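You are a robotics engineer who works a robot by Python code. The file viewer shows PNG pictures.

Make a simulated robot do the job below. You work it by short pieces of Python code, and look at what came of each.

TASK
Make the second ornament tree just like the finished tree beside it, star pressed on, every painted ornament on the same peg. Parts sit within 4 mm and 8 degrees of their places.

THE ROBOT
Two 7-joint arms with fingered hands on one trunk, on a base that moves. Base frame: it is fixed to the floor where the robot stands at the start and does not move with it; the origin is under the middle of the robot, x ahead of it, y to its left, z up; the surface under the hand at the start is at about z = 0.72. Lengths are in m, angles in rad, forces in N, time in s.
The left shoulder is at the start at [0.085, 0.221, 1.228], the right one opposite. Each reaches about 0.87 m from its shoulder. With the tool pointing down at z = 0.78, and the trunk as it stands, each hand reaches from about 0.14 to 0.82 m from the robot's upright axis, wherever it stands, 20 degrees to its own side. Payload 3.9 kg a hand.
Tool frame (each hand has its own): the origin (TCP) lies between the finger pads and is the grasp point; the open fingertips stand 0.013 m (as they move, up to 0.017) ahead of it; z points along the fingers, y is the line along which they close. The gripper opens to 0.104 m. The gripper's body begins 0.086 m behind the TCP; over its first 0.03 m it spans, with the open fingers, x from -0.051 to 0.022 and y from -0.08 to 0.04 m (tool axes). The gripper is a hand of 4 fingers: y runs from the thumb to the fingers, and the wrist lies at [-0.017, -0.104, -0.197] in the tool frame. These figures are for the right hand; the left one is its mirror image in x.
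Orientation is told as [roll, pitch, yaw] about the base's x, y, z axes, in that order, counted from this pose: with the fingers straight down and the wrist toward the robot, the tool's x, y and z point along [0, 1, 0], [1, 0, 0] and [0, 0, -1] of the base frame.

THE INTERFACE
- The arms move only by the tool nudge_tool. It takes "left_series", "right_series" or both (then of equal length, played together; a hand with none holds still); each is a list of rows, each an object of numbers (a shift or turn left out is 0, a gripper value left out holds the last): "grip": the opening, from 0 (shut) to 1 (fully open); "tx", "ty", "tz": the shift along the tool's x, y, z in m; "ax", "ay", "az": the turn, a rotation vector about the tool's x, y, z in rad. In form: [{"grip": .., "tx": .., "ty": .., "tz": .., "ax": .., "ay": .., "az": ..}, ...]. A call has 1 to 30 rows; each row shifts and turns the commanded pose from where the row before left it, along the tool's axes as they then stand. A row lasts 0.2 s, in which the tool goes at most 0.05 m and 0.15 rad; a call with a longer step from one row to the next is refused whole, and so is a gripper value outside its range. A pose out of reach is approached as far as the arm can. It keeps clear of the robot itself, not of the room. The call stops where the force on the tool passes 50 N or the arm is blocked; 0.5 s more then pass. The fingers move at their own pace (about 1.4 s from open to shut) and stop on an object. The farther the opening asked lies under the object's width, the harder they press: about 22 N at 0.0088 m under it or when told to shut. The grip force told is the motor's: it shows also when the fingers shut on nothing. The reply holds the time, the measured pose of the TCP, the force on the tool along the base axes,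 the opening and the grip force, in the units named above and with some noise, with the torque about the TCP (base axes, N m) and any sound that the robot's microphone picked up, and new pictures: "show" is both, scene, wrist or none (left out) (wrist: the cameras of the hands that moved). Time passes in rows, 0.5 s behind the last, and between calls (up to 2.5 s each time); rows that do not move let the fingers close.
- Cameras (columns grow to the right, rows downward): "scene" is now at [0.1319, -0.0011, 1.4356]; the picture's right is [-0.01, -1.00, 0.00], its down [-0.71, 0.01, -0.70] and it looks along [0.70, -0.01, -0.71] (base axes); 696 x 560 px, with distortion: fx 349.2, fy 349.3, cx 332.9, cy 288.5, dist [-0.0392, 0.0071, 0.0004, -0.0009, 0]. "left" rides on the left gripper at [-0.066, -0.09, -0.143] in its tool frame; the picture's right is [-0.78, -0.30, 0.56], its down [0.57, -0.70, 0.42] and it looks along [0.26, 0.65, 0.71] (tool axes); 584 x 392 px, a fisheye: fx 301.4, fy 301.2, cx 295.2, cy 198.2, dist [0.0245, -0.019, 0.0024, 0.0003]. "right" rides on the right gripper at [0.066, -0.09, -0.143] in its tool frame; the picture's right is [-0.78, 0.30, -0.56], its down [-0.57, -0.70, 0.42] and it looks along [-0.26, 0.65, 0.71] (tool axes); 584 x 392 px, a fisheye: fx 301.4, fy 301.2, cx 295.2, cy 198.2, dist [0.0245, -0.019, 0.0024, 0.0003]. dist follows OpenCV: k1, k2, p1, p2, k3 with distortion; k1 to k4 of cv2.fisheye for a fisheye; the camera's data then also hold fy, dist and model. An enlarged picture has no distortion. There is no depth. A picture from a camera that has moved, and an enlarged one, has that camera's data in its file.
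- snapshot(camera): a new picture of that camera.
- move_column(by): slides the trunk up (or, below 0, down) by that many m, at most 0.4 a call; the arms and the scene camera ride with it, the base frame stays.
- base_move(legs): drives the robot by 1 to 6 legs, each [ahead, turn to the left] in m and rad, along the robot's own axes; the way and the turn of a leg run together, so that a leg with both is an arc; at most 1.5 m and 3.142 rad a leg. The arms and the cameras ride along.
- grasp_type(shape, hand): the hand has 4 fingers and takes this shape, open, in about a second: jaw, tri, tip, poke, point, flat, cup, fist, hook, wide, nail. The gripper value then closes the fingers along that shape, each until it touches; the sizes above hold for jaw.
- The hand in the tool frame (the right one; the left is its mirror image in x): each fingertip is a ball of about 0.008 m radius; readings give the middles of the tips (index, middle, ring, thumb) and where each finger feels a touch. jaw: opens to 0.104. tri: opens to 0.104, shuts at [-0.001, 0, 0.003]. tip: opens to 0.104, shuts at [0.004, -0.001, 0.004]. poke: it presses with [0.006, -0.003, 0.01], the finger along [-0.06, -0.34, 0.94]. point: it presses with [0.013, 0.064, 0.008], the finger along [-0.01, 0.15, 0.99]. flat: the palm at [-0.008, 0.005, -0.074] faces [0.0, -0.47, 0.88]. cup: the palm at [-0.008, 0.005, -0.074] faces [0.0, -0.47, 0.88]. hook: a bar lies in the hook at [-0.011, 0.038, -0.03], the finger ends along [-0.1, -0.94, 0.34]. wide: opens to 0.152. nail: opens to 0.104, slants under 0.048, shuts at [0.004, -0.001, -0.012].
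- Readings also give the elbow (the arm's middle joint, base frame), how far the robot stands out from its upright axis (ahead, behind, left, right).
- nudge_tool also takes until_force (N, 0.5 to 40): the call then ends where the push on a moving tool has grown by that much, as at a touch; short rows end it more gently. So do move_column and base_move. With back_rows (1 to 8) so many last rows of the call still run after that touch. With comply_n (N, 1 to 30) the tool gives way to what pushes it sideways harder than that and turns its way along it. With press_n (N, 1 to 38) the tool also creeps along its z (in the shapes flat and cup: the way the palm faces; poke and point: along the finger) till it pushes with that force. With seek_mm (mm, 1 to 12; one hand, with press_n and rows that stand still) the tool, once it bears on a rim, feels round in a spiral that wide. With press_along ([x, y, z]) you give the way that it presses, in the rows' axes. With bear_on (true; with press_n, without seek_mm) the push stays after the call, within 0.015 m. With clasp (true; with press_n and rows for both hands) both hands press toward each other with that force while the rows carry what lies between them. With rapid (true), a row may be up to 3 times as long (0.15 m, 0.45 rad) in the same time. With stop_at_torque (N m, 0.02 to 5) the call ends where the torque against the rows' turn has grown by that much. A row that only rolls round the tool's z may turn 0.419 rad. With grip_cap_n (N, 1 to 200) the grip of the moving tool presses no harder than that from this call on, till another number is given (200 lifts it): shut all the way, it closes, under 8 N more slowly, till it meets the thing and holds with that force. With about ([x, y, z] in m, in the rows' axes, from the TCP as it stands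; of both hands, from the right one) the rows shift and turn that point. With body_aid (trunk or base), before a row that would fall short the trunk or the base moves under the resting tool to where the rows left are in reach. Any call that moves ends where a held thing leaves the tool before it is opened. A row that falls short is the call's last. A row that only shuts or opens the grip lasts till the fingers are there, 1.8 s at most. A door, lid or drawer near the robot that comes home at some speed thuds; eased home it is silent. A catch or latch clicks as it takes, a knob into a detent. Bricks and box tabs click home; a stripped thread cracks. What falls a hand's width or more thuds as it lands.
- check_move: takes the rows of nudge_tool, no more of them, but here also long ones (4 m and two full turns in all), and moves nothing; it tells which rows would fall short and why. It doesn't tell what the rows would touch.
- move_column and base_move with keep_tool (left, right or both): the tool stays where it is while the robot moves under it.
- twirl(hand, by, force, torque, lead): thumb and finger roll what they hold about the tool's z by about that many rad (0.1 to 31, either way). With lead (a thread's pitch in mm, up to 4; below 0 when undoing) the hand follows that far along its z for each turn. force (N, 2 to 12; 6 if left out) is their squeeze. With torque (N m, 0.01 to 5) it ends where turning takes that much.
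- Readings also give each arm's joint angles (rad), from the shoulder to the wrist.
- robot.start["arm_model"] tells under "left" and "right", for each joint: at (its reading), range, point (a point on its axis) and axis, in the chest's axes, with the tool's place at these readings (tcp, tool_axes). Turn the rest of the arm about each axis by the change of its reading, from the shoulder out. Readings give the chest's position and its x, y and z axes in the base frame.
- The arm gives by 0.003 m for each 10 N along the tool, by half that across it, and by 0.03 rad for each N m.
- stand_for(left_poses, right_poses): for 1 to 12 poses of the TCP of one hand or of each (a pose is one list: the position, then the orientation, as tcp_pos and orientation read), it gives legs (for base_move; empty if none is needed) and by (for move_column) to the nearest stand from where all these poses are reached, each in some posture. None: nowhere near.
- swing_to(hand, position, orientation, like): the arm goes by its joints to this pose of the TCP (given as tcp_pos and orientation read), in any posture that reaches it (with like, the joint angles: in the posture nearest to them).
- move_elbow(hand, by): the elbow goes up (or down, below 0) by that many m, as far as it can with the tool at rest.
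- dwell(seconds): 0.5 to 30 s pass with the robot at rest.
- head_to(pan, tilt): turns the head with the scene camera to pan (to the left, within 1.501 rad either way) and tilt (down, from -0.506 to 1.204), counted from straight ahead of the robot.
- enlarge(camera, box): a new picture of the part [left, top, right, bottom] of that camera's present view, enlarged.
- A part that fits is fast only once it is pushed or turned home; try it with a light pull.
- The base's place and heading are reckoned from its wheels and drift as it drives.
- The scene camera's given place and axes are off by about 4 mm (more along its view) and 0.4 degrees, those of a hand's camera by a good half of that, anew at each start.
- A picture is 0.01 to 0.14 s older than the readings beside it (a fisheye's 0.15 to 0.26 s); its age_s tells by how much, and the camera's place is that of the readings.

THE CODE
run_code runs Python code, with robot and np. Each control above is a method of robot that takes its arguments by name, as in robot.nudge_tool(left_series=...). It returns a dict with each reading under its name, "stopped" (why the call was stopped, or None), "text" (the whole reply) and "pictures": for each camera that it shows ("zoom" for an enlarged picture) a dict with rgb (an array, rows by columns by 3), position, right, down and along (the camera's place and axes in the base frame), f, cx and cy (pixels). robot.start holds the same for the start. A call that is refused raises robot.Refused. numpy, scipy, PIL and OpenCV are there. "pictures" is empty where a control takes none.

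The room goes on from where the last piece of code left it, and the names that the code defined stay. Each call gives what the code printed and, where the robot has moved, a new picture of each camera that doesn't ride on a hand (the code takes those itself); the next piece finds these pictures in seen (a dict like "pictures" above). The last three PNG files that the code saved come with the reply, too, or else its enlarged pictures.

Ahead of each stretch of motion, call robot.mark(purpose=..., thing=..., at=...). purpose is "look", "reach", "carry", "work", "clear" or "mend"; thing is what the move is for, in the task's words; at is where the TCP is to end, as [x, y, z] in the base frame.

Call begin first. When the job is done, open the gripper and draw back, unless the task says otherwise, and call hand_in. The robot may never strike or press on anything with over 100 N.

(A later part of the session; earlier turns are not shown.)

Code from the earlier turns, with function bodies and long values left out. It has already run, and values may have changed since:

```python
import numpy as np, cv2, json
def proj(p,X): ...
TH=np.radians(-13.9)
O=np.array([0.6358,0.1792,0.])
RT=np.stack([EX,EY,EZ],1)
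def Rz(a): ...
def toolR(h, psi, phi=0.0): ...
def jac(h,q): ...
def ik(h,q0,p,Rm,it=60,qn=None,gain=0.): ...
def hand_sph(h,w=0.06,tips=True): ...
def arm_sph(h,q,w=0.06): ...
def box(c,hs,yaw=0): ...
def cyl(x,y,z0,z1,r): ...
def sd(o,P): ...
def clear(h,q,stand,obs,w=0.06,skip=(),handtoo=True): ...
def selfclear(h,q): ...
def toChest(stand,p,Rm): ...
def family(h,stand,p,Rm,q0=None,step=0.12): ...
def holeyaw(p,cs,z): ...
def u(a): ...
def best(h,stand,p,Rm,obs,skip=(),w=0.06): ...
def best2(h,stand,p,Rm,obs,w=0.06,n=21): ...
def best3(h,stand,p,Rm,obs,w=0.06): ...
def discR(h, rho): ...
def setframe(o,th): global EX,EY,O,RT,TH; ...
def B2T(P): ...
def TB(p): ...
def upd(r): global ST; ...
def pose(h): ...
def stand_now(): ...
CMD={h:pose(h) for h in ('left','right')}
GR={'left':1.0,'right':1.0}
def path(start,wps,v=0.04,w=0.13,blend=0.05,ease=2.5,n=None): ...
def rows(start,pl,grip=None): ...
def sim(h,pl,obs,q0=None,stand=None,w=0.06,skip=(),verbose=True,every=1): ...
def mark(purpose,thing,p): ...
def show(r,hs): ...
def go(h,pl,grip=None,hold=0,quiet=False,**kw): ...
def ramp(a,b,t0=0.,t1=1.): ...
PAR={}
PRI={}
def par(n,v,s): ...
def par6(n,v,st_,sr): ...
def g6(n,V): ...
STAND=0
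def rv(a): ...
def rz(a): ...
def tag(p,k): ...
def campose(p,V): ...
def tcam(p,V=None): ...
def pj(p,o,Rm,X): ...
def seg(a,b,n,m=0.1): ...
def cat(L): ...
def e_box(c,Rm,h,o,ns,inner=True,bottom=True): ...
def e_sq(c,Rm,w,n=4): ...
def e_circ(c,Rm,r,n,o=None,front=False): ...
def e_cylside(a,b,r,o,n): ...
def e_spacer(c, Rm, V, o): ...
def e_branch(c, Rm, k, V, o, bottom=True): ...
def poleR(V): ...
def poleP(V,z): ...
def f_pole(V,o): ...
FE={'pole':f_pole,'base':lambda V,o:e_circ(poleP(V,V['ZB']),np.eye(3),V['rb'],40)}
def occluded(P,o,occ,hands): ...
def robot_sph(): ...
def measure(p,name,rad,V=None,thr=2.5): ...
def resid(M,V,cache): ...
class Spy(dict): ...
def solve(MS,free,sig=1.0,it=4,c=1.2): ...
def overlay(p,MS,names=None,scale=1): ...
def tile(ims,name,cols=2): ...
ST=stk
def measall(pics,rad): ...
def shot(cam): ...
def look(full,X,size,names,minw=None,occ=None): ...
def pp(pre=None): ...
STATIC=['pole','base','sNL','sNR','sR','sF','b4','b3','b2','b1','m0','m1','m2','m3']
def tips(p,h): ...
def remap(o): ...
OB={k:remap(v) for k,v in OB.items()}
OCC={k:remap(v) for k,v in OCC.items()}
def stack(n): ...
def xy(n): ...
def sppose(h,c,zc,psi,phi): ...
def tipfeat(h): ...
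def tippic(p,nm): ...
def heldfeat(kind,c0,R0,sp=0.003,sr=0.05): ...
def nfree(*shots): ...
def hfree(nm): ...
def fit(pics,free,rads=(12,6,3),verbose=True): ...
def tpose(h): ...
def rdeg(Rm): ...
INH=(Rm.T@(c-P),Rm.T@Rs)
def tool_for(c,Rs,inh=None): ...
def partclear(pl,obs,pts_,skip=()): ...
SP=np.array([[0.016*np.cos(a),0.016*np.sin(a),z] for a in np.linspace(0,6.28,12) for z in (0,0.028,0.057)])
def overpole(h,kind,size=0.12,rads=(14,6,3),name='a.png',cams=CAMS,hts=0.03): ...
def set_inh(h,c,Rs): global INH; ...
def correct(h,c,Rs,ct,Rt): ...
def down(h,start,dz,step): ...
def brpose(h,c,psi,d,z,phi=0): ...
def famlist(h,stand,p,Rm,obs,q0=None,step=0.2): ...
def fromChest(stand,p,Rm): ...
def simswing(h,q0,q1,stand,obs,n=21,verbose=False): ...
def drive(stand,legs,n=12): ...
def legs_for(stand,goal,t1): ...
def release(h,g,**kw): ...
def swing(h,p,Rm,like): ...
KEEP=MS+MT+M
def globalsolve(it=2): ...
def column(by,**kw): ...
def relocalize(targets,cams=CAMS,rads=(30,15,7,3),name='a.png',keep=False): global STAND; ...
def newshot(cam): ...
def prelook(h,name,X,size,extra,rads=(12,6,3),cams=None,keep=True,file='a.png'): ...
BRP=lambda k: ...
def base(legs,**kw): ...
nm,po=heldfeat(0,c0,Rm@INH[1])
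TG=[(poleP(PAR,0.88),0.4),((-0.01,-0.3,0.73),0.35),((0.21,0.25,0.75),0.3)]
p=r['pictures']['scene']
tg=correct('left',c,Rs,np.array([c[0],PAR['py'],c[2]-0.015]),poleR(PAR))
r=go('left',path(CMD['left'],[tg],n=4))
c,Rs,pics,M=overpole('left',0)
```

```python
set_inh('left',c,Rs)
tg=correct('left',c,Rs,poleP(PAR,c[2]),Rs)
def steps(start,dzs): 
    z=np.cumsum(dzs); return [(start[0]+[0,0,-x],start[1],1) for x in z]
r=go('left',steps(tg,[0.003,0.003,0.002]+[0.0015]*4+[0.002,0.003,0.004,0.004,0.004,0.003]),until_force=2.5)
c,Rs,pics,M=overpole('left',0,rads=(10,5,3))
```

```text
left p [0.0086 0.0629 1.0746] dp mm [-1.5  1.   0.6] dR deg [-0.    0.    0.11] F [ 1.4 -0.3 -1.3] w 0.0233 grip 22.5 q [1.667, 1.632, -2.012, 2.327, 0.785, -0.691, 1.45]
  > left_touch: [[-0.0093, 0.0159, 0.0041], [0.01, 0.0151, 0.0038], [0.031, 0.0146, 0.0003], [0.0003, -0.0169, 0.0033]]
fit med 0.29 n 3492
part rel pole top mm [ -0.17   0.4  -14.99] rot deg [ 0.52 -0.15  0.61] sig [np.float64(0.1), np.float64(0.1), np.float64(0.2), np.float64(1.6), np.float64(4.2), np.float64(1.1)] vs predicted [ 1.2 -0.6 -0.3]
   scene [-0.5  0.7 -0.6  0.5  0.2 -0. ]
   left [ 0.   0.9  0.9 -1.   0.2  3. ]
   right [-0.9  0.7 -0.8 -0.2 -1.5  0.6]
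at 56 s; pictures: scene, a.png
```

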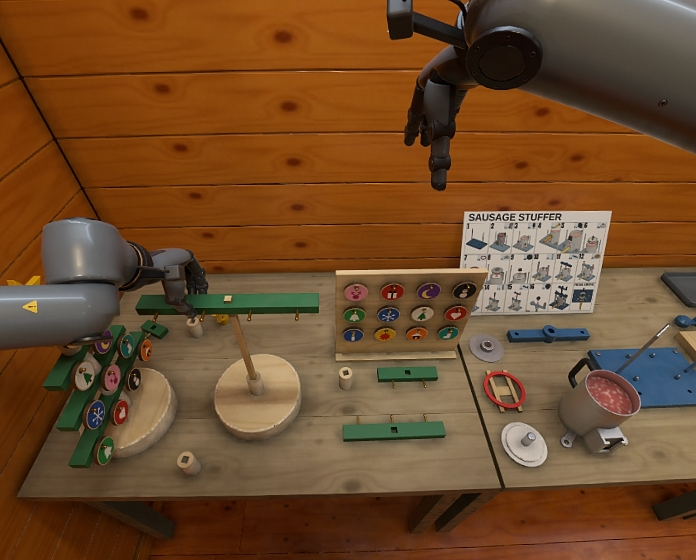

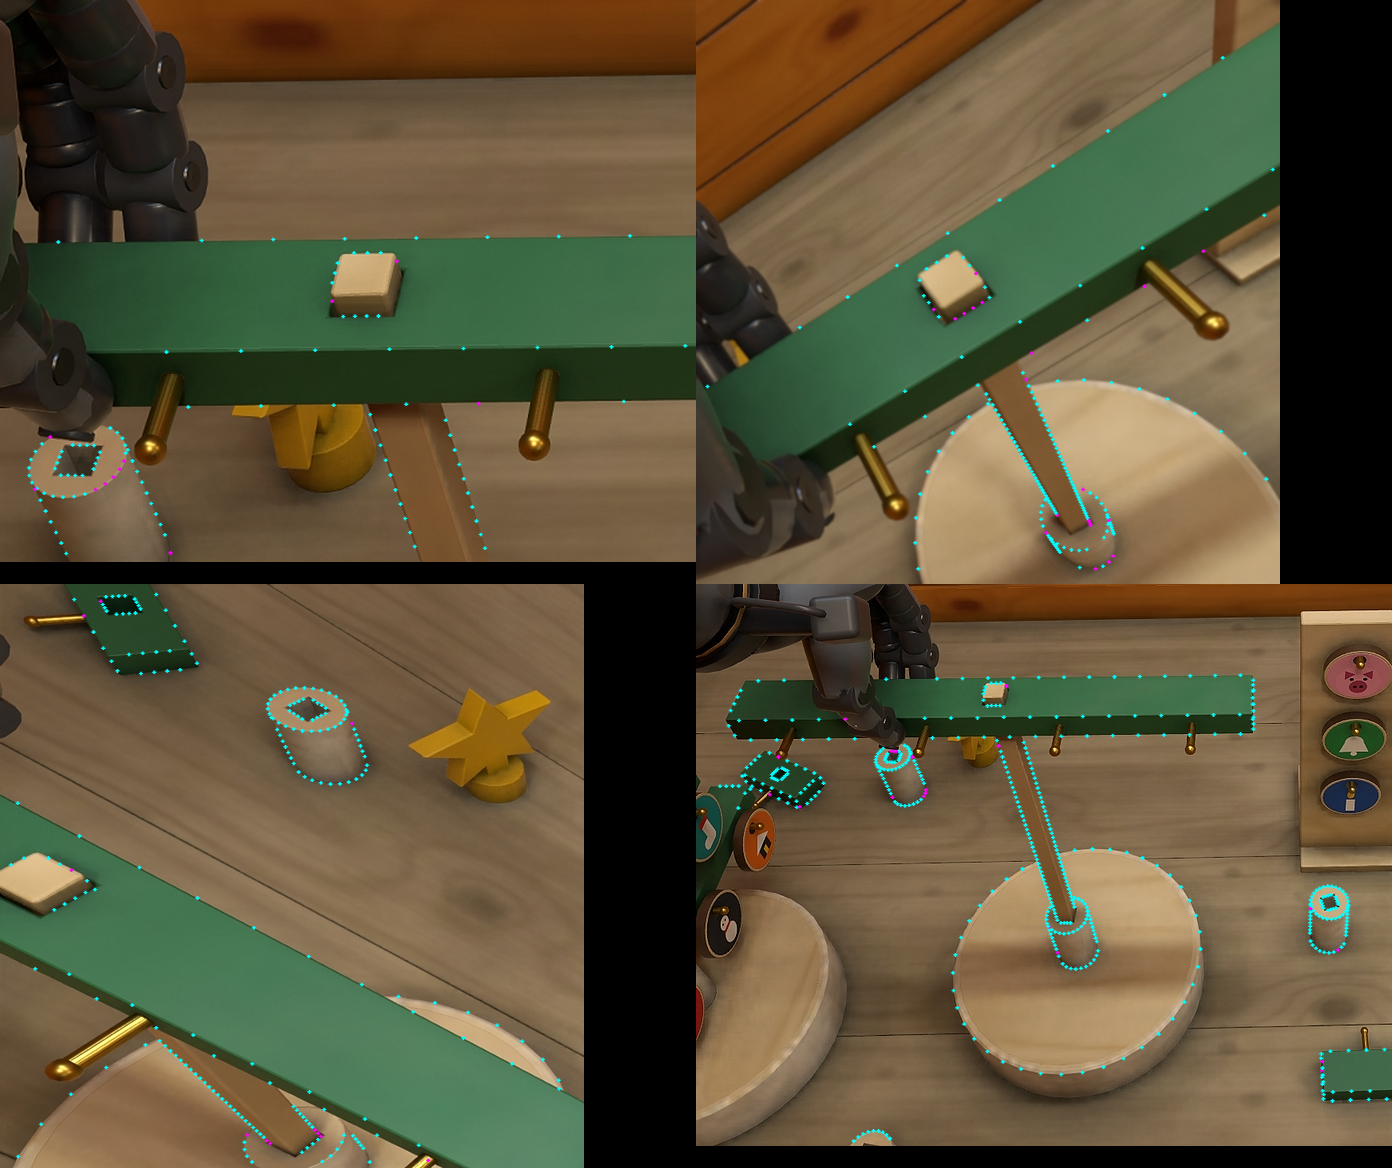

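```python
set_inh('left',c,Rs)
def slide(h,c,Rs,zt,obs,v=0.014,skip=()):
    tg=correct(h,c,Rs,poleP(PAR,zt),poleR(PAR))
    pl=path(CMD[h],[tg],v=v,ease=5); sim(h,pl,obs,skip=('table','base')+skip,w=0.03)
    return go(h,pl)
ztop=PAR['s0z']+PAR['hs']
r=slide('left',c,Rs,ztop+PAR['tb']/2+0.004,OB)
c,Rs,pics,M=overpole('left',0,rads=(10,5,3)); gap=c[2]-PAR['tb']/2-ztop; print(gap)
```

```text
rows 22 worst (0.04, 'pole', 28, 6) limit margin 0.20 err 0.0000 self 0.220 q [ 1.03  1.21 -1.9   1.8   0.   -0.49  2.01]
left p [0.0112 0.0624 0.8445] dp mm [0.3 0.9 0.9] dR deg [ 0.4  -0.09  0.15] F [ 0.1 -0.2 -1.7] w 0.0232 grip 21.8 q [1.04, 1.215, -1.906, 1.806, 0.005, -0.504, 2.011]
  > left_touch: [[-0.009, 0.0145, 0.0045], [0.0113, 0.0146, 0.0045], [0.0312, 0.014, 0.001], [-0.0005, -0.0168, 0.0035]]
fit med 0.29 n 2757
part rel pole top mm [   0.11    0.46 -244.97] rot deg [0.23 0.11 0.07] sig [np.float64(0.1), np.float64(0.1), np.float64(0.2), np.float64(2.4), np.float64(4.9), np.float64(1.2)] vs predicted [-1.8  0.6 -0. ]
   scene [-0.5  0.2 -0.5 -0.2  0.1  0.2]
   left [-1.2  0.1 -0.4 -1.  -1.3  0.9]
   right [-1.3  0.7 -0.7  0.3 -1.2  0.2]
0.0038376315366152047
at 60 s; pictures: scene, a.png
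```

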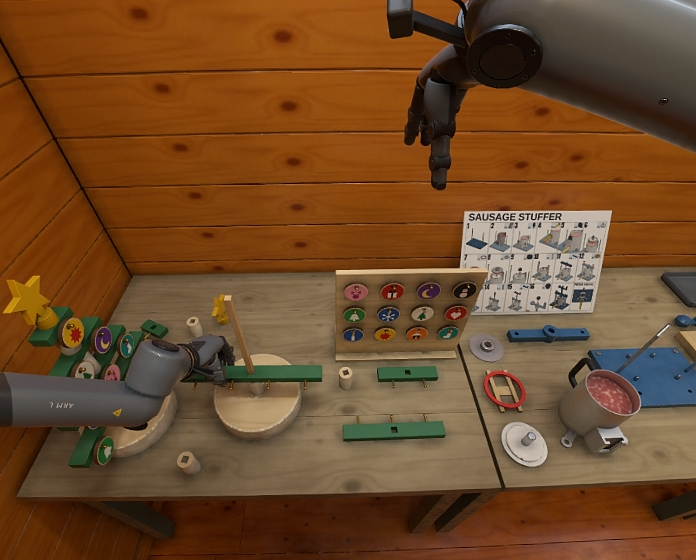

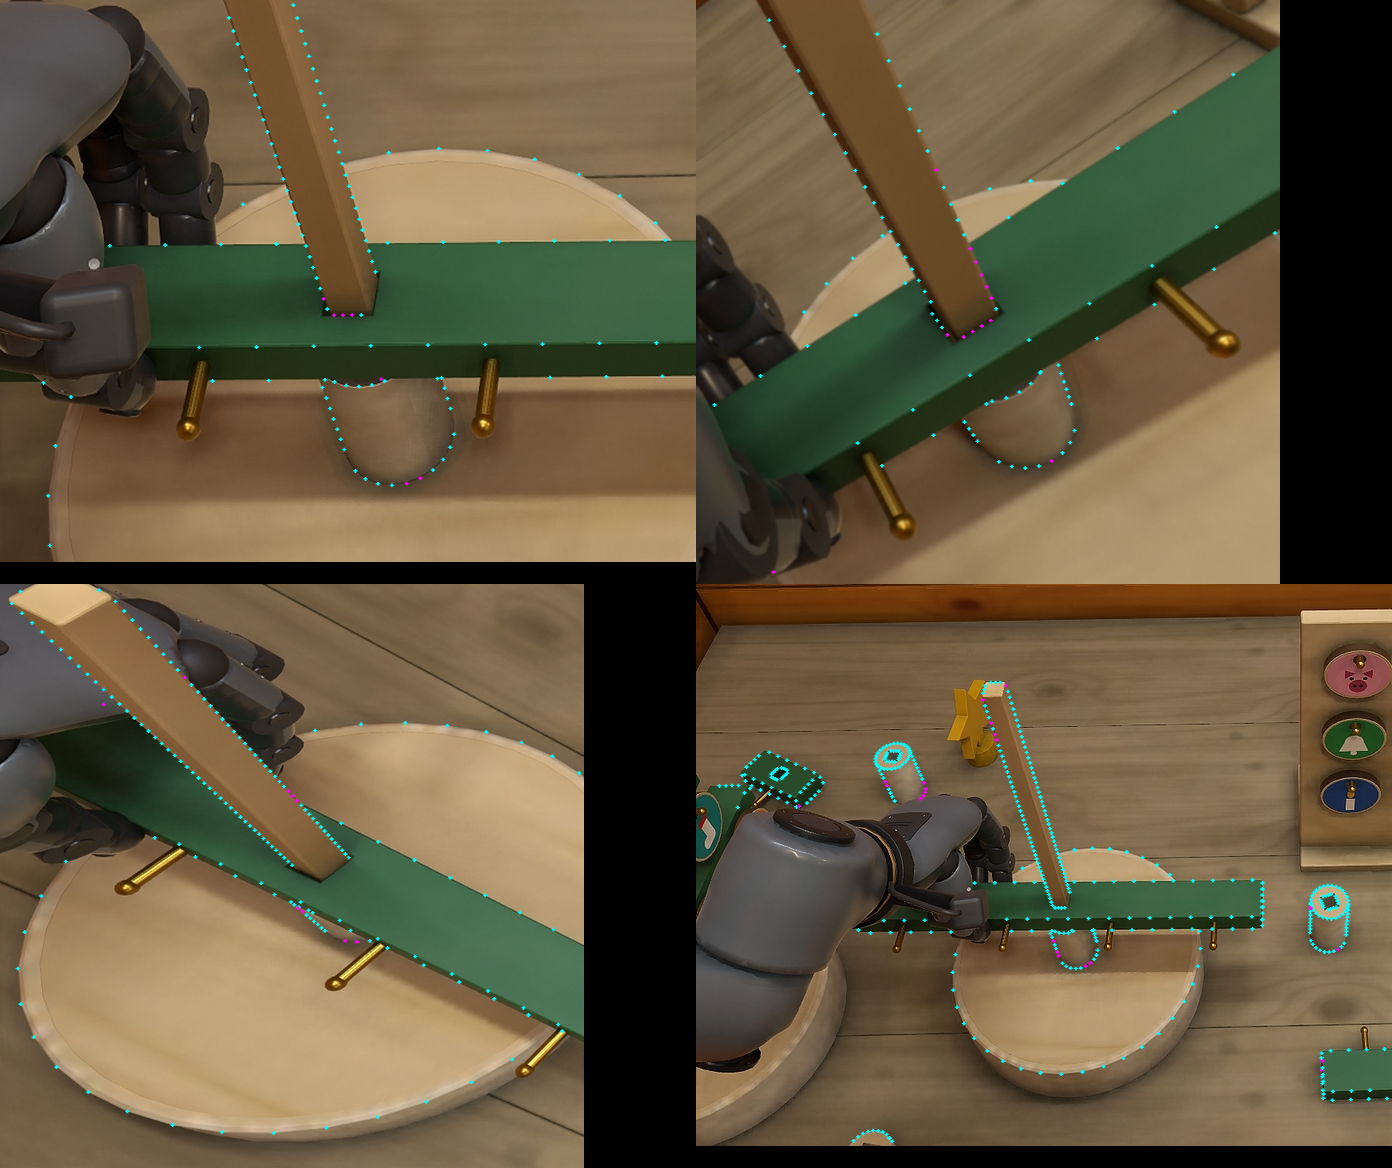

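```python
r=go('left',steps(CMD['left'],[0.0015,0.001,0.001,0.001,0.0008]),until_force=1.5)
O2={**OB,**stack(2)}
def addpart(name,kind,z):
    par(name+'x',PAR['px'],0.002); par(name+'y',PAR['py'],0.002); par(name+'z',z,0.003); par(name+'a',PAR['pa'],0.06)
    if kind=='s':
        FE[name]=lambda V,o:e_spacer(np.array([V[name+'x'],V[name+'y'],V[name+'z']]),rz(V[name+'a']),V,o); OCC[name]=cyl(PAR['px'],PAR['py'],z,z+0.0566,0.016)
    else:
        FE[name]=lambda V,o:e_branch(np.array([V[name+'x'],V[name+'y'],V[name+'z']+V['tb']/2]),rz(V[name+'a']),kind,V,o); OCC[name]=box((PAR['px'],PAR['py'],z+0.009),(0.016,PAR[f'L{kind}'],0.009))
    STATIC.append(name); return [name+k for k in 'xyza']
park=(np.array([-0.02,0.21,1.25]),toolR('left',0,0))
p0,R0_=CMD['left']
plL=path(CMD['left'],[(p0+[0,0.005,0.1],R0_,0.05),(np.array([-0.01,0.11,1.2]),park[1],0.07),park],n=17,ease=3)
sim('left',plL,O2,skip=('table','b0'),w=0.055)
for psi in (-15,-25):
    g=sppose('right',xy('sR'),PAR['ZT']+0.041,psi,35); pre=(g[0]+[0,0,0.03]-0.02*g[1][:,2],g[1])
    plR=path(CMD['right'],[(g[0]+[-0.025,-0.03,0.25],toolR('right',psi*0.7,20),0.12),pre],n=17,ease=3)
    q=sim('right',plR,O2,skip=('table',),w=0.06); q=sim('right',path(pre,[g]),O2,q,skip=('table',),w=0.052)
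    tp_=sppose('right',xy('p'),PAR['ZP']+0.046,psi-16.5,35)
    q=sim('right',path(g,[(g[0]+[-0.02,0,0.3],g[1]),tp_,(tp_[0]-[0,0,0.25],tp_[1],0)]),O2,q,skip=('table','pole','b0'),w=0.03)
```

```text
left p [0.0109 0.0628 0.8393] dp mm [0.  1.4 1. ] dR deg [ 0.4  -0.15  0.15] F [-0.1 -0.  -0.4] w 0.0229 grip 21.7 q [1.025, 1.206, -1.897, 1.791, -0.007, -0.499, 2.018]
  > left_touch: [[-0.0094, 0.0148, 0.0042], [0.0108, 0.0145, 0.0043], [0.0318, 0.0135, -0.0002], [-0.0008, -0.0166, 0.0024]]
rows 17 worst (0.04, 'pole', 28, 0) limit margin 0.10 err 0.0000 self 0.221 q [ 2.09  2.06 -1.88  2.27  1.51 -1.09  0.65]
rows 17 worst (0.011, 'rack', 30, 15) limit margin 0.21 err 0.0000 self 0.168 q [ 0.47  0.71 -1.23  1.5  -0.22 -0.51  2.19]
rows 3 worst (0.011, 'rack', 30, 2) limit margin 0.77 err 0.0000 self 0.142 q [ 0.42  0.56 -1.19  1.27 -0.36 -0.41  2.24]
rows 21 worst (0.018, 'rack', 29, 0) limit margin 0.29 err 0.0000 self 0.126 q [ 0.92  0.21 -1.61  1.43  0.01 -1.25  2.64]
rows 17 worst (0.016, 'rack', 30, 15) limit margin 0.20 err 0.0000 self 0.169 q [ 0.53  0.7  -1.34  1.52 -0.29 -0.71  2.45]
rows 3 worst (0.014, 'rack', 30, 2) limit margin 0.48 err 0.0000 self 0.147 q [ 0.5   0.57 -1.34  1.29 -0.41 -0.62  2.53]
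rows 21 worst (0.023, 'rack', 30, 0) limit margin 0.22 err 0.0000 self 0.116 q [ 0.94  0.12 -1.62  1.36  0.07 -1.39  2.75]
at 61 s; pictures: scene
```

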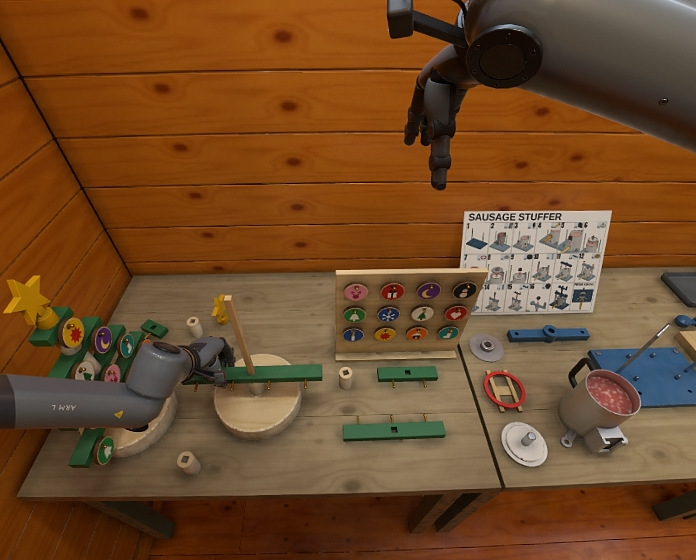

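```python
def go2(plL,plR,gL=None,gR=None,**kw):
    rl=rows(CMD['left'],plL,gL); rr=rows(CMD['right'],plR,gR)
    r=upd(robot.nudge_tool(left_series=rl,right_series=rr,**kw))
    for h,pl_,rs in (('left',plL,rl),('right',plR,rr)):
        CMD[h]=pose(h) if r.get('stopped') else (pl_[-1][0].copy(),pl_[-1][1].copy())
        for x in rs:
            if 'grip' in x: GR[h]=x['grip']
    show(r,['left','right']); return r
mark('clear','longest branch',park[0])
release('left',0.5)
psi=-28
g=sppose('right',xy('sR'),PAR['ZT']+0.042,psi,35); pre=(g[0]+[0,0,0.03]-0.02*g[1][:,2],g[1])
plR=path(CMD['right'],[(g[0]+[-0.035,-0.03,0.25],toolR('right',psi*0.7,20),0.12),pre],n=18,ease=3)
plL=path(CMD['left'],[(p0+[0,0.005,0.1],R0_,0.05),(np.array([-0.01,0.11,1.2]),park[1],0.07),park],n=18,ease=3)
sim('right',plR,O2,skip=('table',),w=0.06)
mark('reach','second spacer',g[0])
r=upd(robot.grasp_type(shape='tri',hand='right'))
r=go2(plL,plR,None,ramp(1,0.48,0,0.45))
fr_=addpart('t0',0,ztop)
Pt,Rt=prelook('right','sR',(*xy('sR'),0.76),0.1,[(poleP(PAR,0.82),0.3),((0.06,-0.33,0.73),0.2),((0.22,0.2,0.75),0.3)],keep=False)
```

```text
left p [0.0114 0.0628 0.8383] dp mm [ 0.5  1.4 -0. ] dR deg [ 0.17 -0.14  0.15] F [ 0.6 -0.  -0.3] w 0.0514 grip 0.1 q [1.021, 1.204, -1.895, 1.787, -0.009, -0.499, 2.018]
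  > left_mean force: [0.16, 0.01, 0.37]
  > right_mean force: [-0.01, 0.07, -0.17]
rows 18 worst (0.018, 'rack', 30, 16) limit margin 0.18 err 0.0000 self 0.169 q [ 0.55  0.7  -1.38  1.53 -0.29 -0.78  2.51]
left p [-0.0214  0.2094  1.2505] dp mm [-1.4 -0.6  0.5] dR deg [ 0.23 -0.29 -0.08] F [ 0.3 -0.   0.5] w 0.0519 grip 0.1 q [2.073, 2.068, -1.866, 2.279, 1.506, -1.089, 0.654]
right p [ 0.0352 -0.2149  0.8118] dp mm [-1.7  1.1  0.9] dR deg [-0.27  0.21 -0.04] F [0.1 0.7 0.9] w 0.0494 grip 0.1 q [0.541, 0.698, -1.367, 1.543, -0.283, -0.787, 2.485]
fit med 0.27 n 674
   right [-1.2  1.  -0.8 -0.9 -1.1  0.3]
   scene [-0.3  0.6 -0.6  0.2 -0.1  0.6]
true tool - cmd mm [-2.9  2.7  0.8] [-0.2   0.25 -0.01]
at 68 s; pictures: scene, a.png
```

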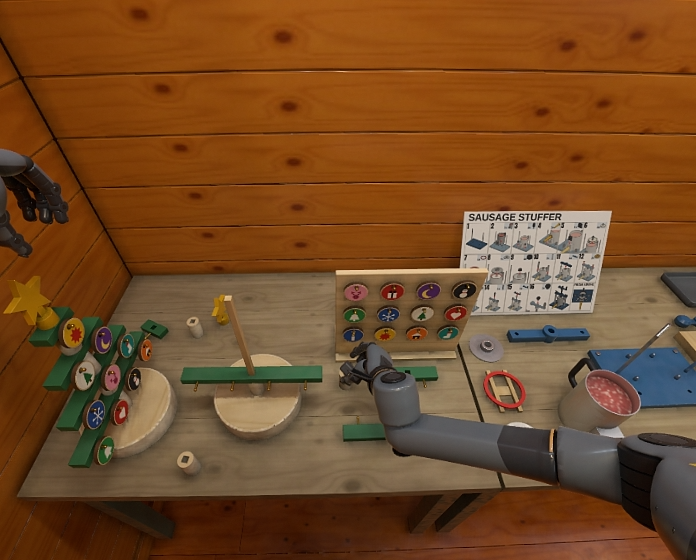

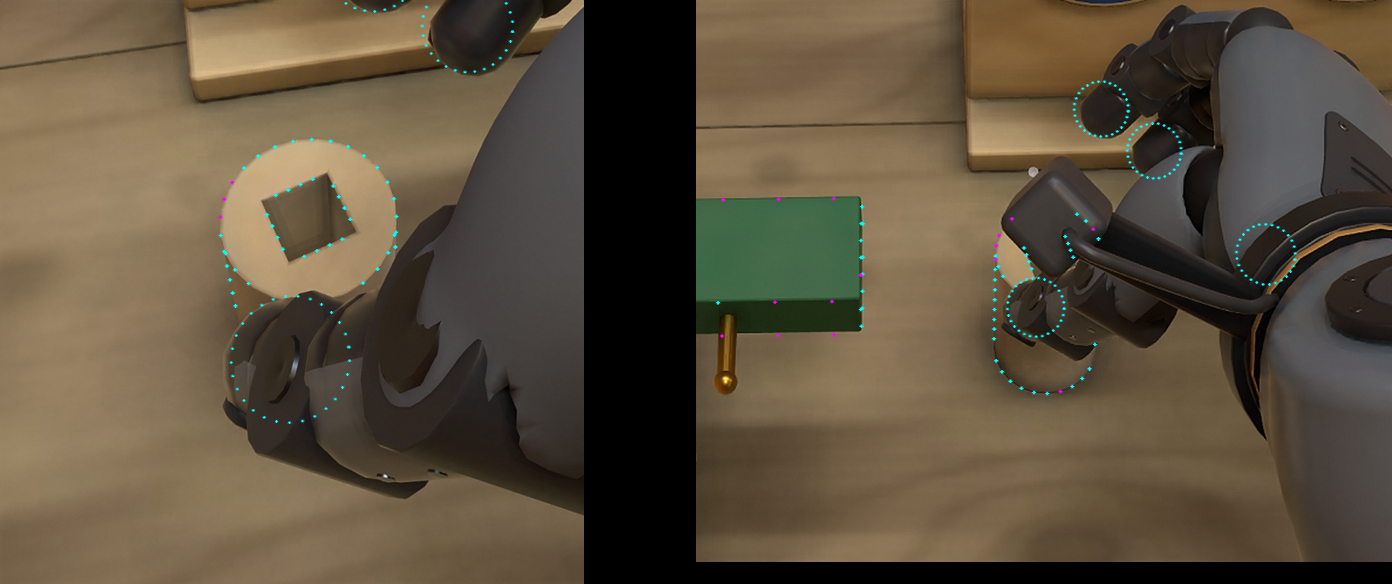

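```python
def calib(h,X,extra,freepart=(),file='a.png',others=('scene',)):
    sh=[shot(c) for c in (h,)+tuple(others)]; nm=tipfeat(h); pics=[look(x,X,0.1,STATIC) for x in sh]; tp=[tippic(look(x,pose(h)[0],0.1,[]),nm) for x in sh[:2]]
    for x in sh:
        q=tcam(x); W,H=(696,560) if x['cam']=='scene' else (584,392)
        for Y,sz in extra:
            if (np.array(Y)-q['position'])@q['along']<0.05: continue
            uv=proj(q,Y)[0]
            if 10<uv[0]<W-10 and 10<uv[1]<H-10: pics.append(look(x,Y,sz,STATIC))
    M,sg=fit(pics,nfree(*sh)+list(freepart)); MT=measall(tp,8); KEEP.extend(M+MT); print(globalsolve()[1:])
    tile([overlay(p,MT) for p in tp]+[overlay(p,M) for p in pics[len(sh):len(sh)+2]],file)
    for x in sh: print('  ',x['cam'],np.round(g6(f"n{x['shot']}_",PAR)*1000,1))
    x=sh[0]; o,Rc=campose(x,PAR); V=dict(PAR); V.update({k:0. for k in nfree(x)}); o0,Rc0=campose(x,V); P,Rm=tpose(h); D=Rc@Rc0.T
    Pt,Rt=o+D@(P-o0),D@Rm; print('true tool - cmd mm',np.round((Pt-CMD[h][0])*1000,1),rdeg(Rt@CMD[h][1].T)); return Pt,Rt
Pt,Rt=calib('right',(*xy('sR'),0.76),[(poleP(PAR,0.82),0.3),((0.06,-0.33,0.73),0.2),((0.22,0.2,0.75),0.3)],fr_,others=('scene','left'))
pp(['m','Z','p','sR','t0','f'+str(STAND)])
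```

```text
fit med 0.32 n 1349
(0.270435676904787, 11486)
   right [-1.4  0.4 -0.5 -0.3 -1.2  0.1]
   scene [-0.4 -0.2  0.2  0.2 -0.4  0.2]
   left [ 0.3  0.6 -0.6  0.7 -1.9  1. ]
true tool - cmd mm [-3.4  2.4  1. ] [-0.21  0.22 -0.04]
mscene0=3.3 mscene1=0.3 mscene2=3.9 mscene3=-1.9 mscene4=1.6 mscene5=4.5 mleft0=-2.9 mleft1=-1.6 mleft2=0.3 mleft3=0.4 mleft4=0.8 mleft5=2.4 mright0=-0.6 mright1=-2.3 mright2=5.8 mright3=1.0 mright4=0.5 mright5=-1.1 ZT=718.3 ZB=767.1 ZP=1082.8 px=8.1 py=3.8 pa=-0.83d ptx=-0.2 pty=0.3 peg=19.0 sRx=43.8 sRy=-203.9 sRa=15.70d mx=-24.5 my=301.9 ma=89.70d f6x=-1.2 f6y=-0.3 f6a=-0.04d t0x=8.4 t0y=3.9 t0z=824.6 t0a=-0.50d
at 68 s; pictures: a.png
```

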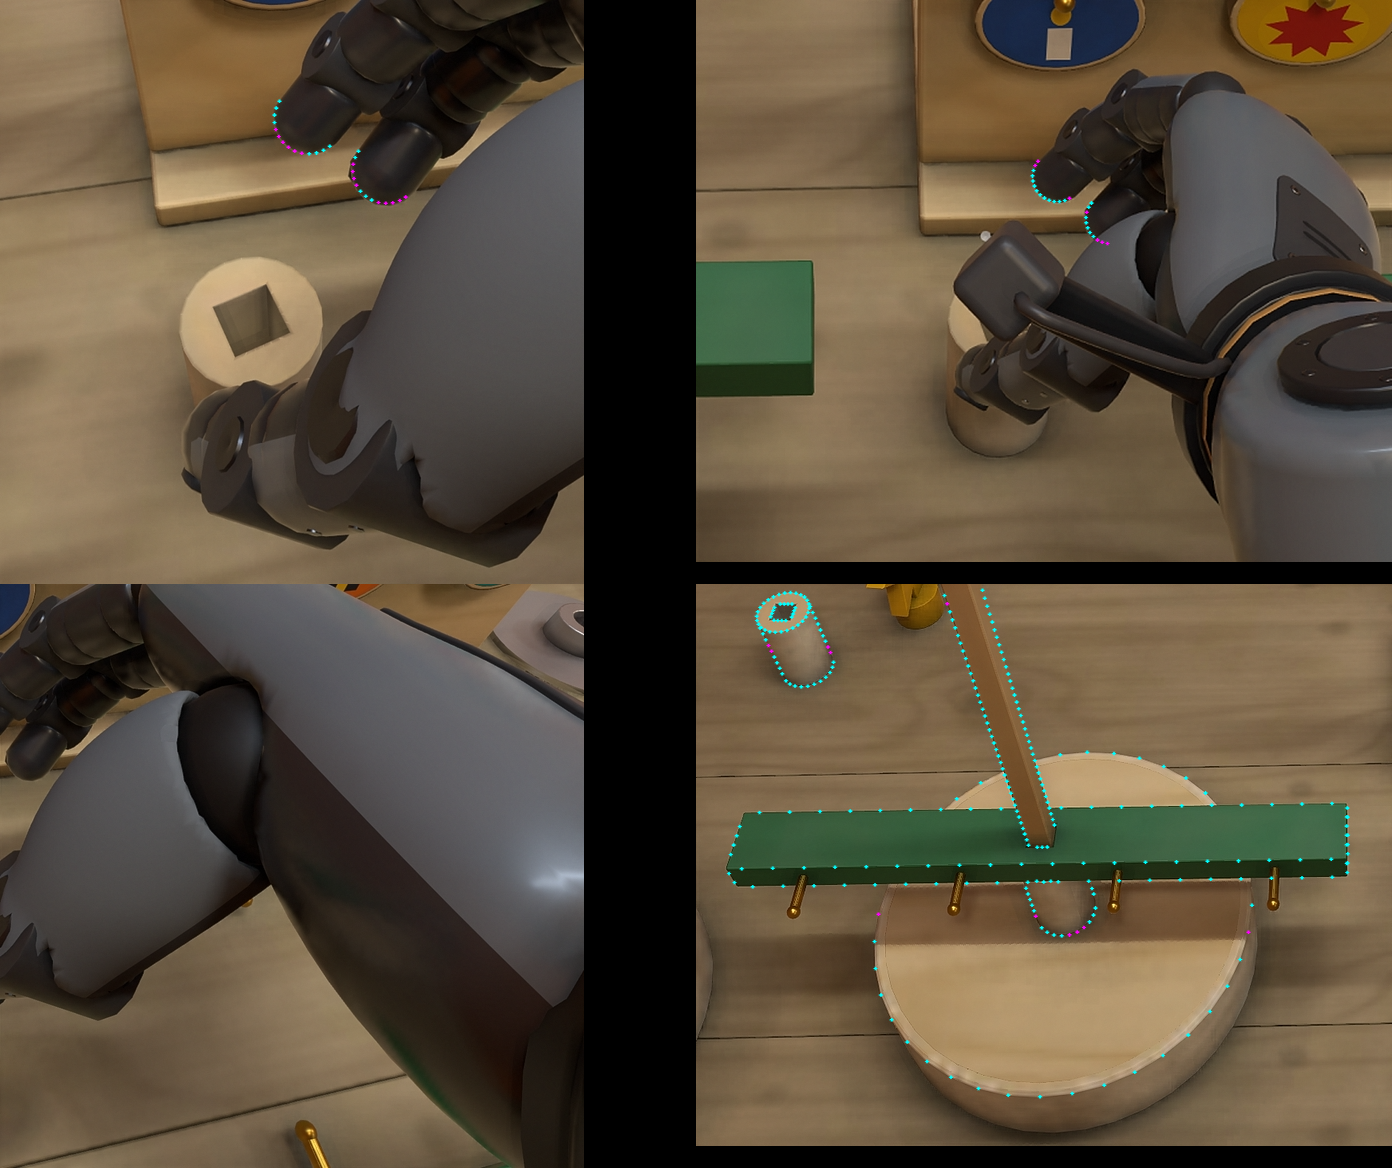

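```python
PRI['ZT']=(0.7203,0.0005); print(globalsolve()[1:]); pp(['m','Z','p','sR','t0','f'+str(STAND)])
def refold():
    global STAND
    k=STAND; a=PAR[f'f{k}a']; t=np.array([PAR[f'f{k}x'],PAR[f'f{k}y'],0]); RT2=RT@rz(a).T; setframe(O-RT2@t,TH-a)
    for h in CMD: CMD[h]=(rz(a)@CMD[h][0]+t,rz(a)@CMD[h][1])
    STAND+=1; k=STAND; par(f'f{k}x',0,0.0004); par(f'f{k}y',0,0.0004); par(f'f{k}a',0,0.0007)
def truetool(h,x):
    o,Rc=campose(x,PAR); V=dict(PAR); V.update({k:0. for k in nfree(x)}); o0,Rc0=campose(x,V); P,Rm=tpose(h); D=Rc@Rc0.T
    return o+D@(P-o0),D@Rm
refold()
Pt,Rt=prelook('right','sR',(*xy('sR'),0.76),0.1,[(poleP(PAR,0.82),0.3),((0.22,0.2,0.75),0.3)],keep=False)
CMD['right']=(Pt,Rt)
g=sppose('right',xy('sR'),PAR['ZT']+0.041,psi,35)
r=go('right',path(CMD['right'],[(g[0]+[0,0,0.012]-0.008*g[1][:,2],g[1]),g],v=0.015,ease=2))
Pt,Rt=prelook('right','sR',(*xy('sR'),0.76),0.1,[(poleP(PAR,0.82),0.3),((0.22,0.2,0.75),0.3)],keep=True)
print('axis in tool',Rt.T@(np.array([*xy('sR'),PAR['ZT']+0.041])-Pt)*1000,ST['right_fingertips'])
```

```text
(0.27079594001442875, 11486)
mscene0=3.5 mscene1=0.1 mscene2=3.2 mscene3=-1.9 mscene4=1.4 mscene5=4.3 mleft0=-3.1 mleft1=-1.6 mleft2=-0.8 mleft3=0.3 mleft4=0.7 mleft5=2.3 mright0=-0.3 mright1=-2.3 mright2=4.9 mright3=1.2 mright4=0.4 mright5=-1.3 ZT=719.5 ZB=768.3 ZP=1083.8 px=7.4 py=3.4 pa=-0.82d ptx=-0.2 pty=0.3 peg=19.0 sRx=43.1 sRy=-204.1 sRa=15.72d mx=-25.3 my=301.4 ma=89.72d f6x=-1.1 f6y=-0.6 f6a=-0.04d t0x=7.6 t0y=3.6 t0z=825.8 t0a=-0.49d
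fit med 0.24 n 637
   right [-1.5  0.2 -0.6 -0.2 -1.2  0.3]
   scene [-0.6 -0.2  0.   0.3 -0.3 -0.1]
true tool - cmd mm [-2.   2.8  1.2] [-0.21  0.21 -0.01]
right p [ 0.0427 -0.2074  0.7626] dp mm [ 0.4 -1.7 -1.2] dR deg [ 0.28 -0.34 -0.13] F [-0.4 -0.5 -0.3] w 0.0494 grip 0.0 q [0.515, 0.564, -1.365, 1.292, -0.408, -0.67, 2.583]
fit med 0.25 n 633
   right [-1.5 -0.4 -0.2  0.1 -1.2  0.4]
   scene [-0.6 -0.2  0.6  0.3 -0.4 -0.2]
true tool - cmd mm [ 0.9 -0.1 -0.8] [ 0.34 -0.36 -0.1 ]
axis in tool [-0.3587 -0.8866  2.8584] [[0.01, 0.0316, 0.0043], [-0.011, 0.0326, 0.0041], [-0.0298, -0.0067, -0.0538], [-0.0006, -0.0337, 0.0028]]
at 69 s; pictures: scene, a.png
```

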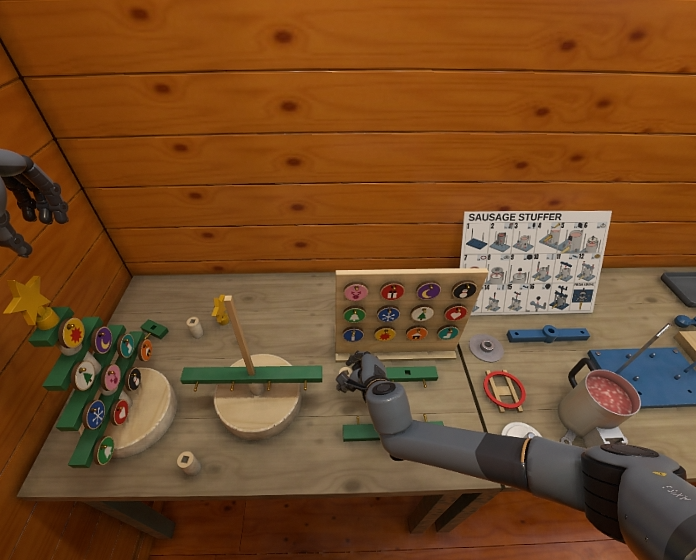

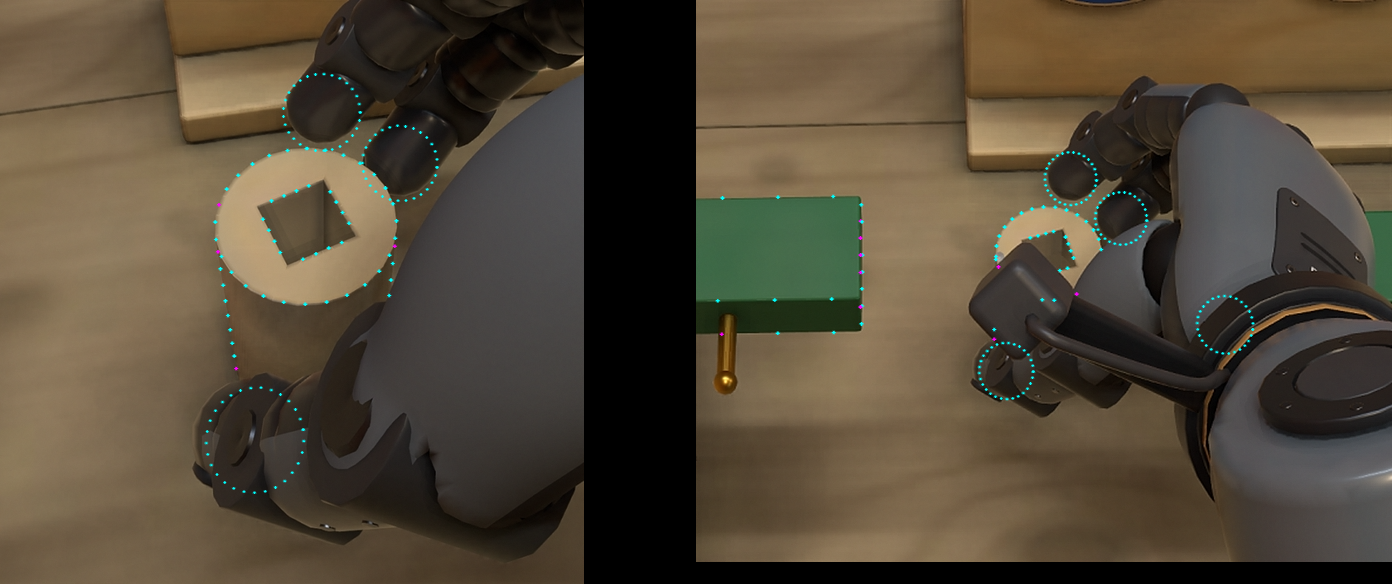

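```python
def inhand(h,kind,c0,R0,size=0.1,extra=(),cams=None,rads=(14,7,3),file='b.png'):
    nm,po=heldfeat(kind,c0,R0); sh=[shot(c) for c in (cams or (h,'scene'))]; X=np.array(c0)+(R0[:,2]*0.03 if kind in('s','star') else 0)
    pics=[look(x,X,size,STATIC+[nm]) for x in sh]
    if kind in (0,1,2): pics+=[look(x,X,0.28,STATIC+[nm]) for x in sh]
    for x in sh:
        q=tcam(x); W,H=(696,560) if x['cam']=='scene' else (584,392)
        for Y,sz in extra:
            if (np.array(Y)-q['position'])@q['along']<0.05: continue
            uv=proj(q,Y)[0]
            if 10<uv[0]<W-10 and 10<uv[1]<H-10: pics.append(look(x,Y,sz,STATIC))
    M,sg=fit(pics,nfree(*sh)+hfree(nm),rads); print('moved',np.round(g6(nm,PAR)[:3]*1000,1),np.round(np.degrees(g6(nm,PAR)[3:]),2))
    tile([overlay(p,M) for p in pics[:2]],file)
    global INH
    c,Rs=po(PAR); Pt,Rt=truetool(h,sh[0]); INH=(Rt.T@(c-Pt),Rt.T@Rs); CMD[h]=(Pt,Rt); print('INH',np.round(INH[0]*1000,1)); return c,Rs
r=release('right',0.0,grip_cap_n=6.5)
STATIC.remove('sR')
EXT=[(poleP(PAR,0.82),0.3),((0.22,0.2,0.75),0.3)]
c,Rs=inhand('right','s',[*xy('sR'),PAR['ZT']],rz(PAR['sRa']),extra=EXT)
top=tool_for(poleP(PAR,PAR['ZP']+0.007),poleR(PAR))
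p0,R0_=CMD['right']
pl=path(CMD['right'],[(p0+[-0.003,0,0.06],R0_,0.03),(np.array([0.0,-0.15,top[0][2]+0.01]),top[1],0.08),(top[0]+[0,0,0.02],top[1],0.02),top],ease=3)
sim('right',pl,O2,skip=('table',),w=0.03); print(partclear(pl[:-3],O2,SP,('table',)))
```

```text
right p [ 0.0426 -0.2072  0.7629] dp mm [ 0.3 -1.6 -0.9] dR deg [ 0.28 -0.34 -0.13] F [ 0.3  0.1 -0.1] w 0.0252 grip 6.6 q [0.517, 0.564, -1.365, 1.293, -0.407, -0.67, 2.583]
  > left_mean force: [0.0, 0.0, -0.38]
  > right_mean force: [0.09, 0.01, 0.15]
  > right_touch: [[0.0063, 0.013, 0.0028], [-0.0092, 0.0138, 0.0058], -, [-0.0005, -0.0166, 0.0033]]
fit med 0.26 n 630
moved [-0.3 -0.5  1.2] [ 0.82 -0.62  0.7 ]
INH [-23.9  -1.   35. ]
rows 17 worst (0.023, 'rack', 30, 0) limit margin 0.07 err 0.0000 self 0.134 q [ 1.12  0.14 -1.18  1.74  0.24 -1.9   2.44]
(0.0286, 'b0', 4)
at 71 s; pictures: scene, b.png
```

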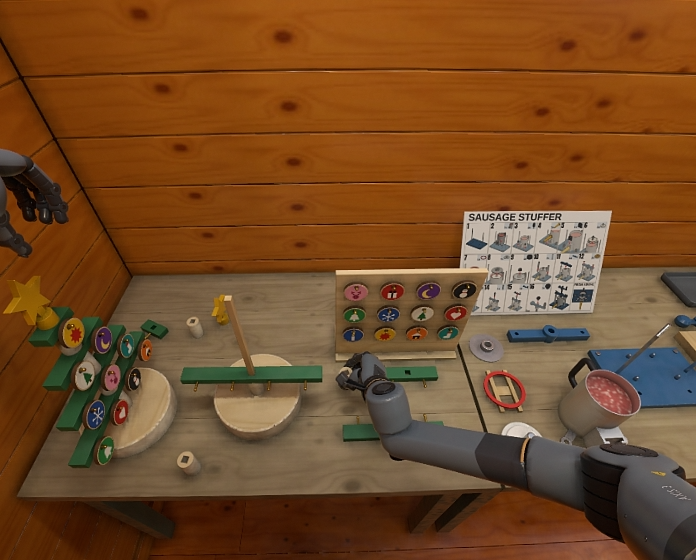

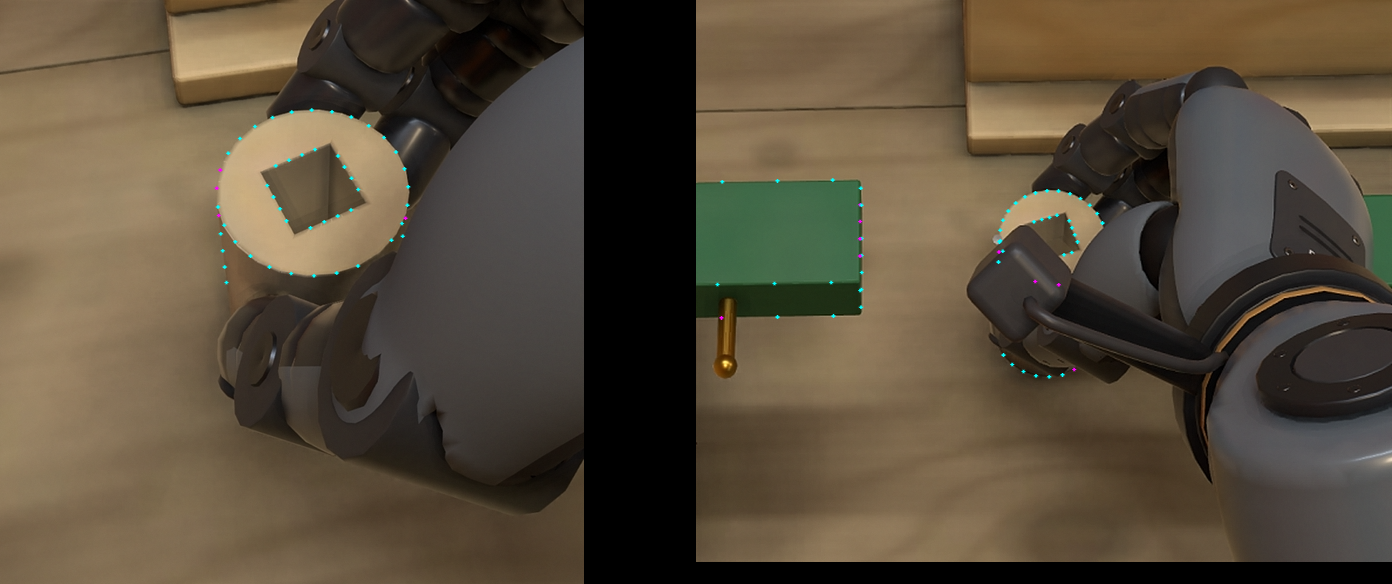

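```python
pl=path(CMD['right'],[(p0+[-0.003,0,0.06],R0_,0.03),(np.array([0.0,-0.15,top[0][2]+0.008]),top[1],0.08),(top[0]+[0,0,0.012],top[1],0.012),top],ease=3)
print(robot.check_move(right_series=rows(CMD['right'],pl))['text'].split('\n')[0], partclear(pl[:-2],O2,SP,('table','b0')))
mark('carry','second spacer',tool_for(poleP(PAR,PAR['t0z']+PAR['tb']),poleR(PAR))[0])
r=go('right',pl)
c,Rs,pics,M=overpole('right','s')
```

```text
every row is in reach (0.0198, 'pole', 14)
right p [0.01   0.0023 1.1329] dp mm [ 2.  -0.4 -0.3] dR deg [-0.14  0.    0.19] F [ 0.2  0.8 -0.6] w 0.0253 grip 6.6 q [1.178, 0.175, -1.213, 1.752, 0.318, -1.88, 2.489]
  > right_touch: [[0.0063, 0.0141, 0.0031], [-0.0082, 0.0136, 0.0046], -, [-0.0002, -0.0166, 0.0027]]
fit med 0.37 n 1344
part rel pole top mm [3.86 2.19 6.52] rot deg [ 0.94 -1.45  0.27] sig [np.float64(0.2), np.float64(0.1), np.float64(0.3), np.float64(2.8), np.float64(3.2), np.float64(19.4)] vs predicted [ 1.9  2.6 -0.2]
   scene [-0.6 -0.2 -0.1  0.3 -0.5 -0.4]
   left [-1.   1.3  1.  -2.  -1.1  0.1]
   right [-1.6 -0.1  0.3  0.6 -0.7 -0.5]
at 75 s; pictures: scene, a.png
```

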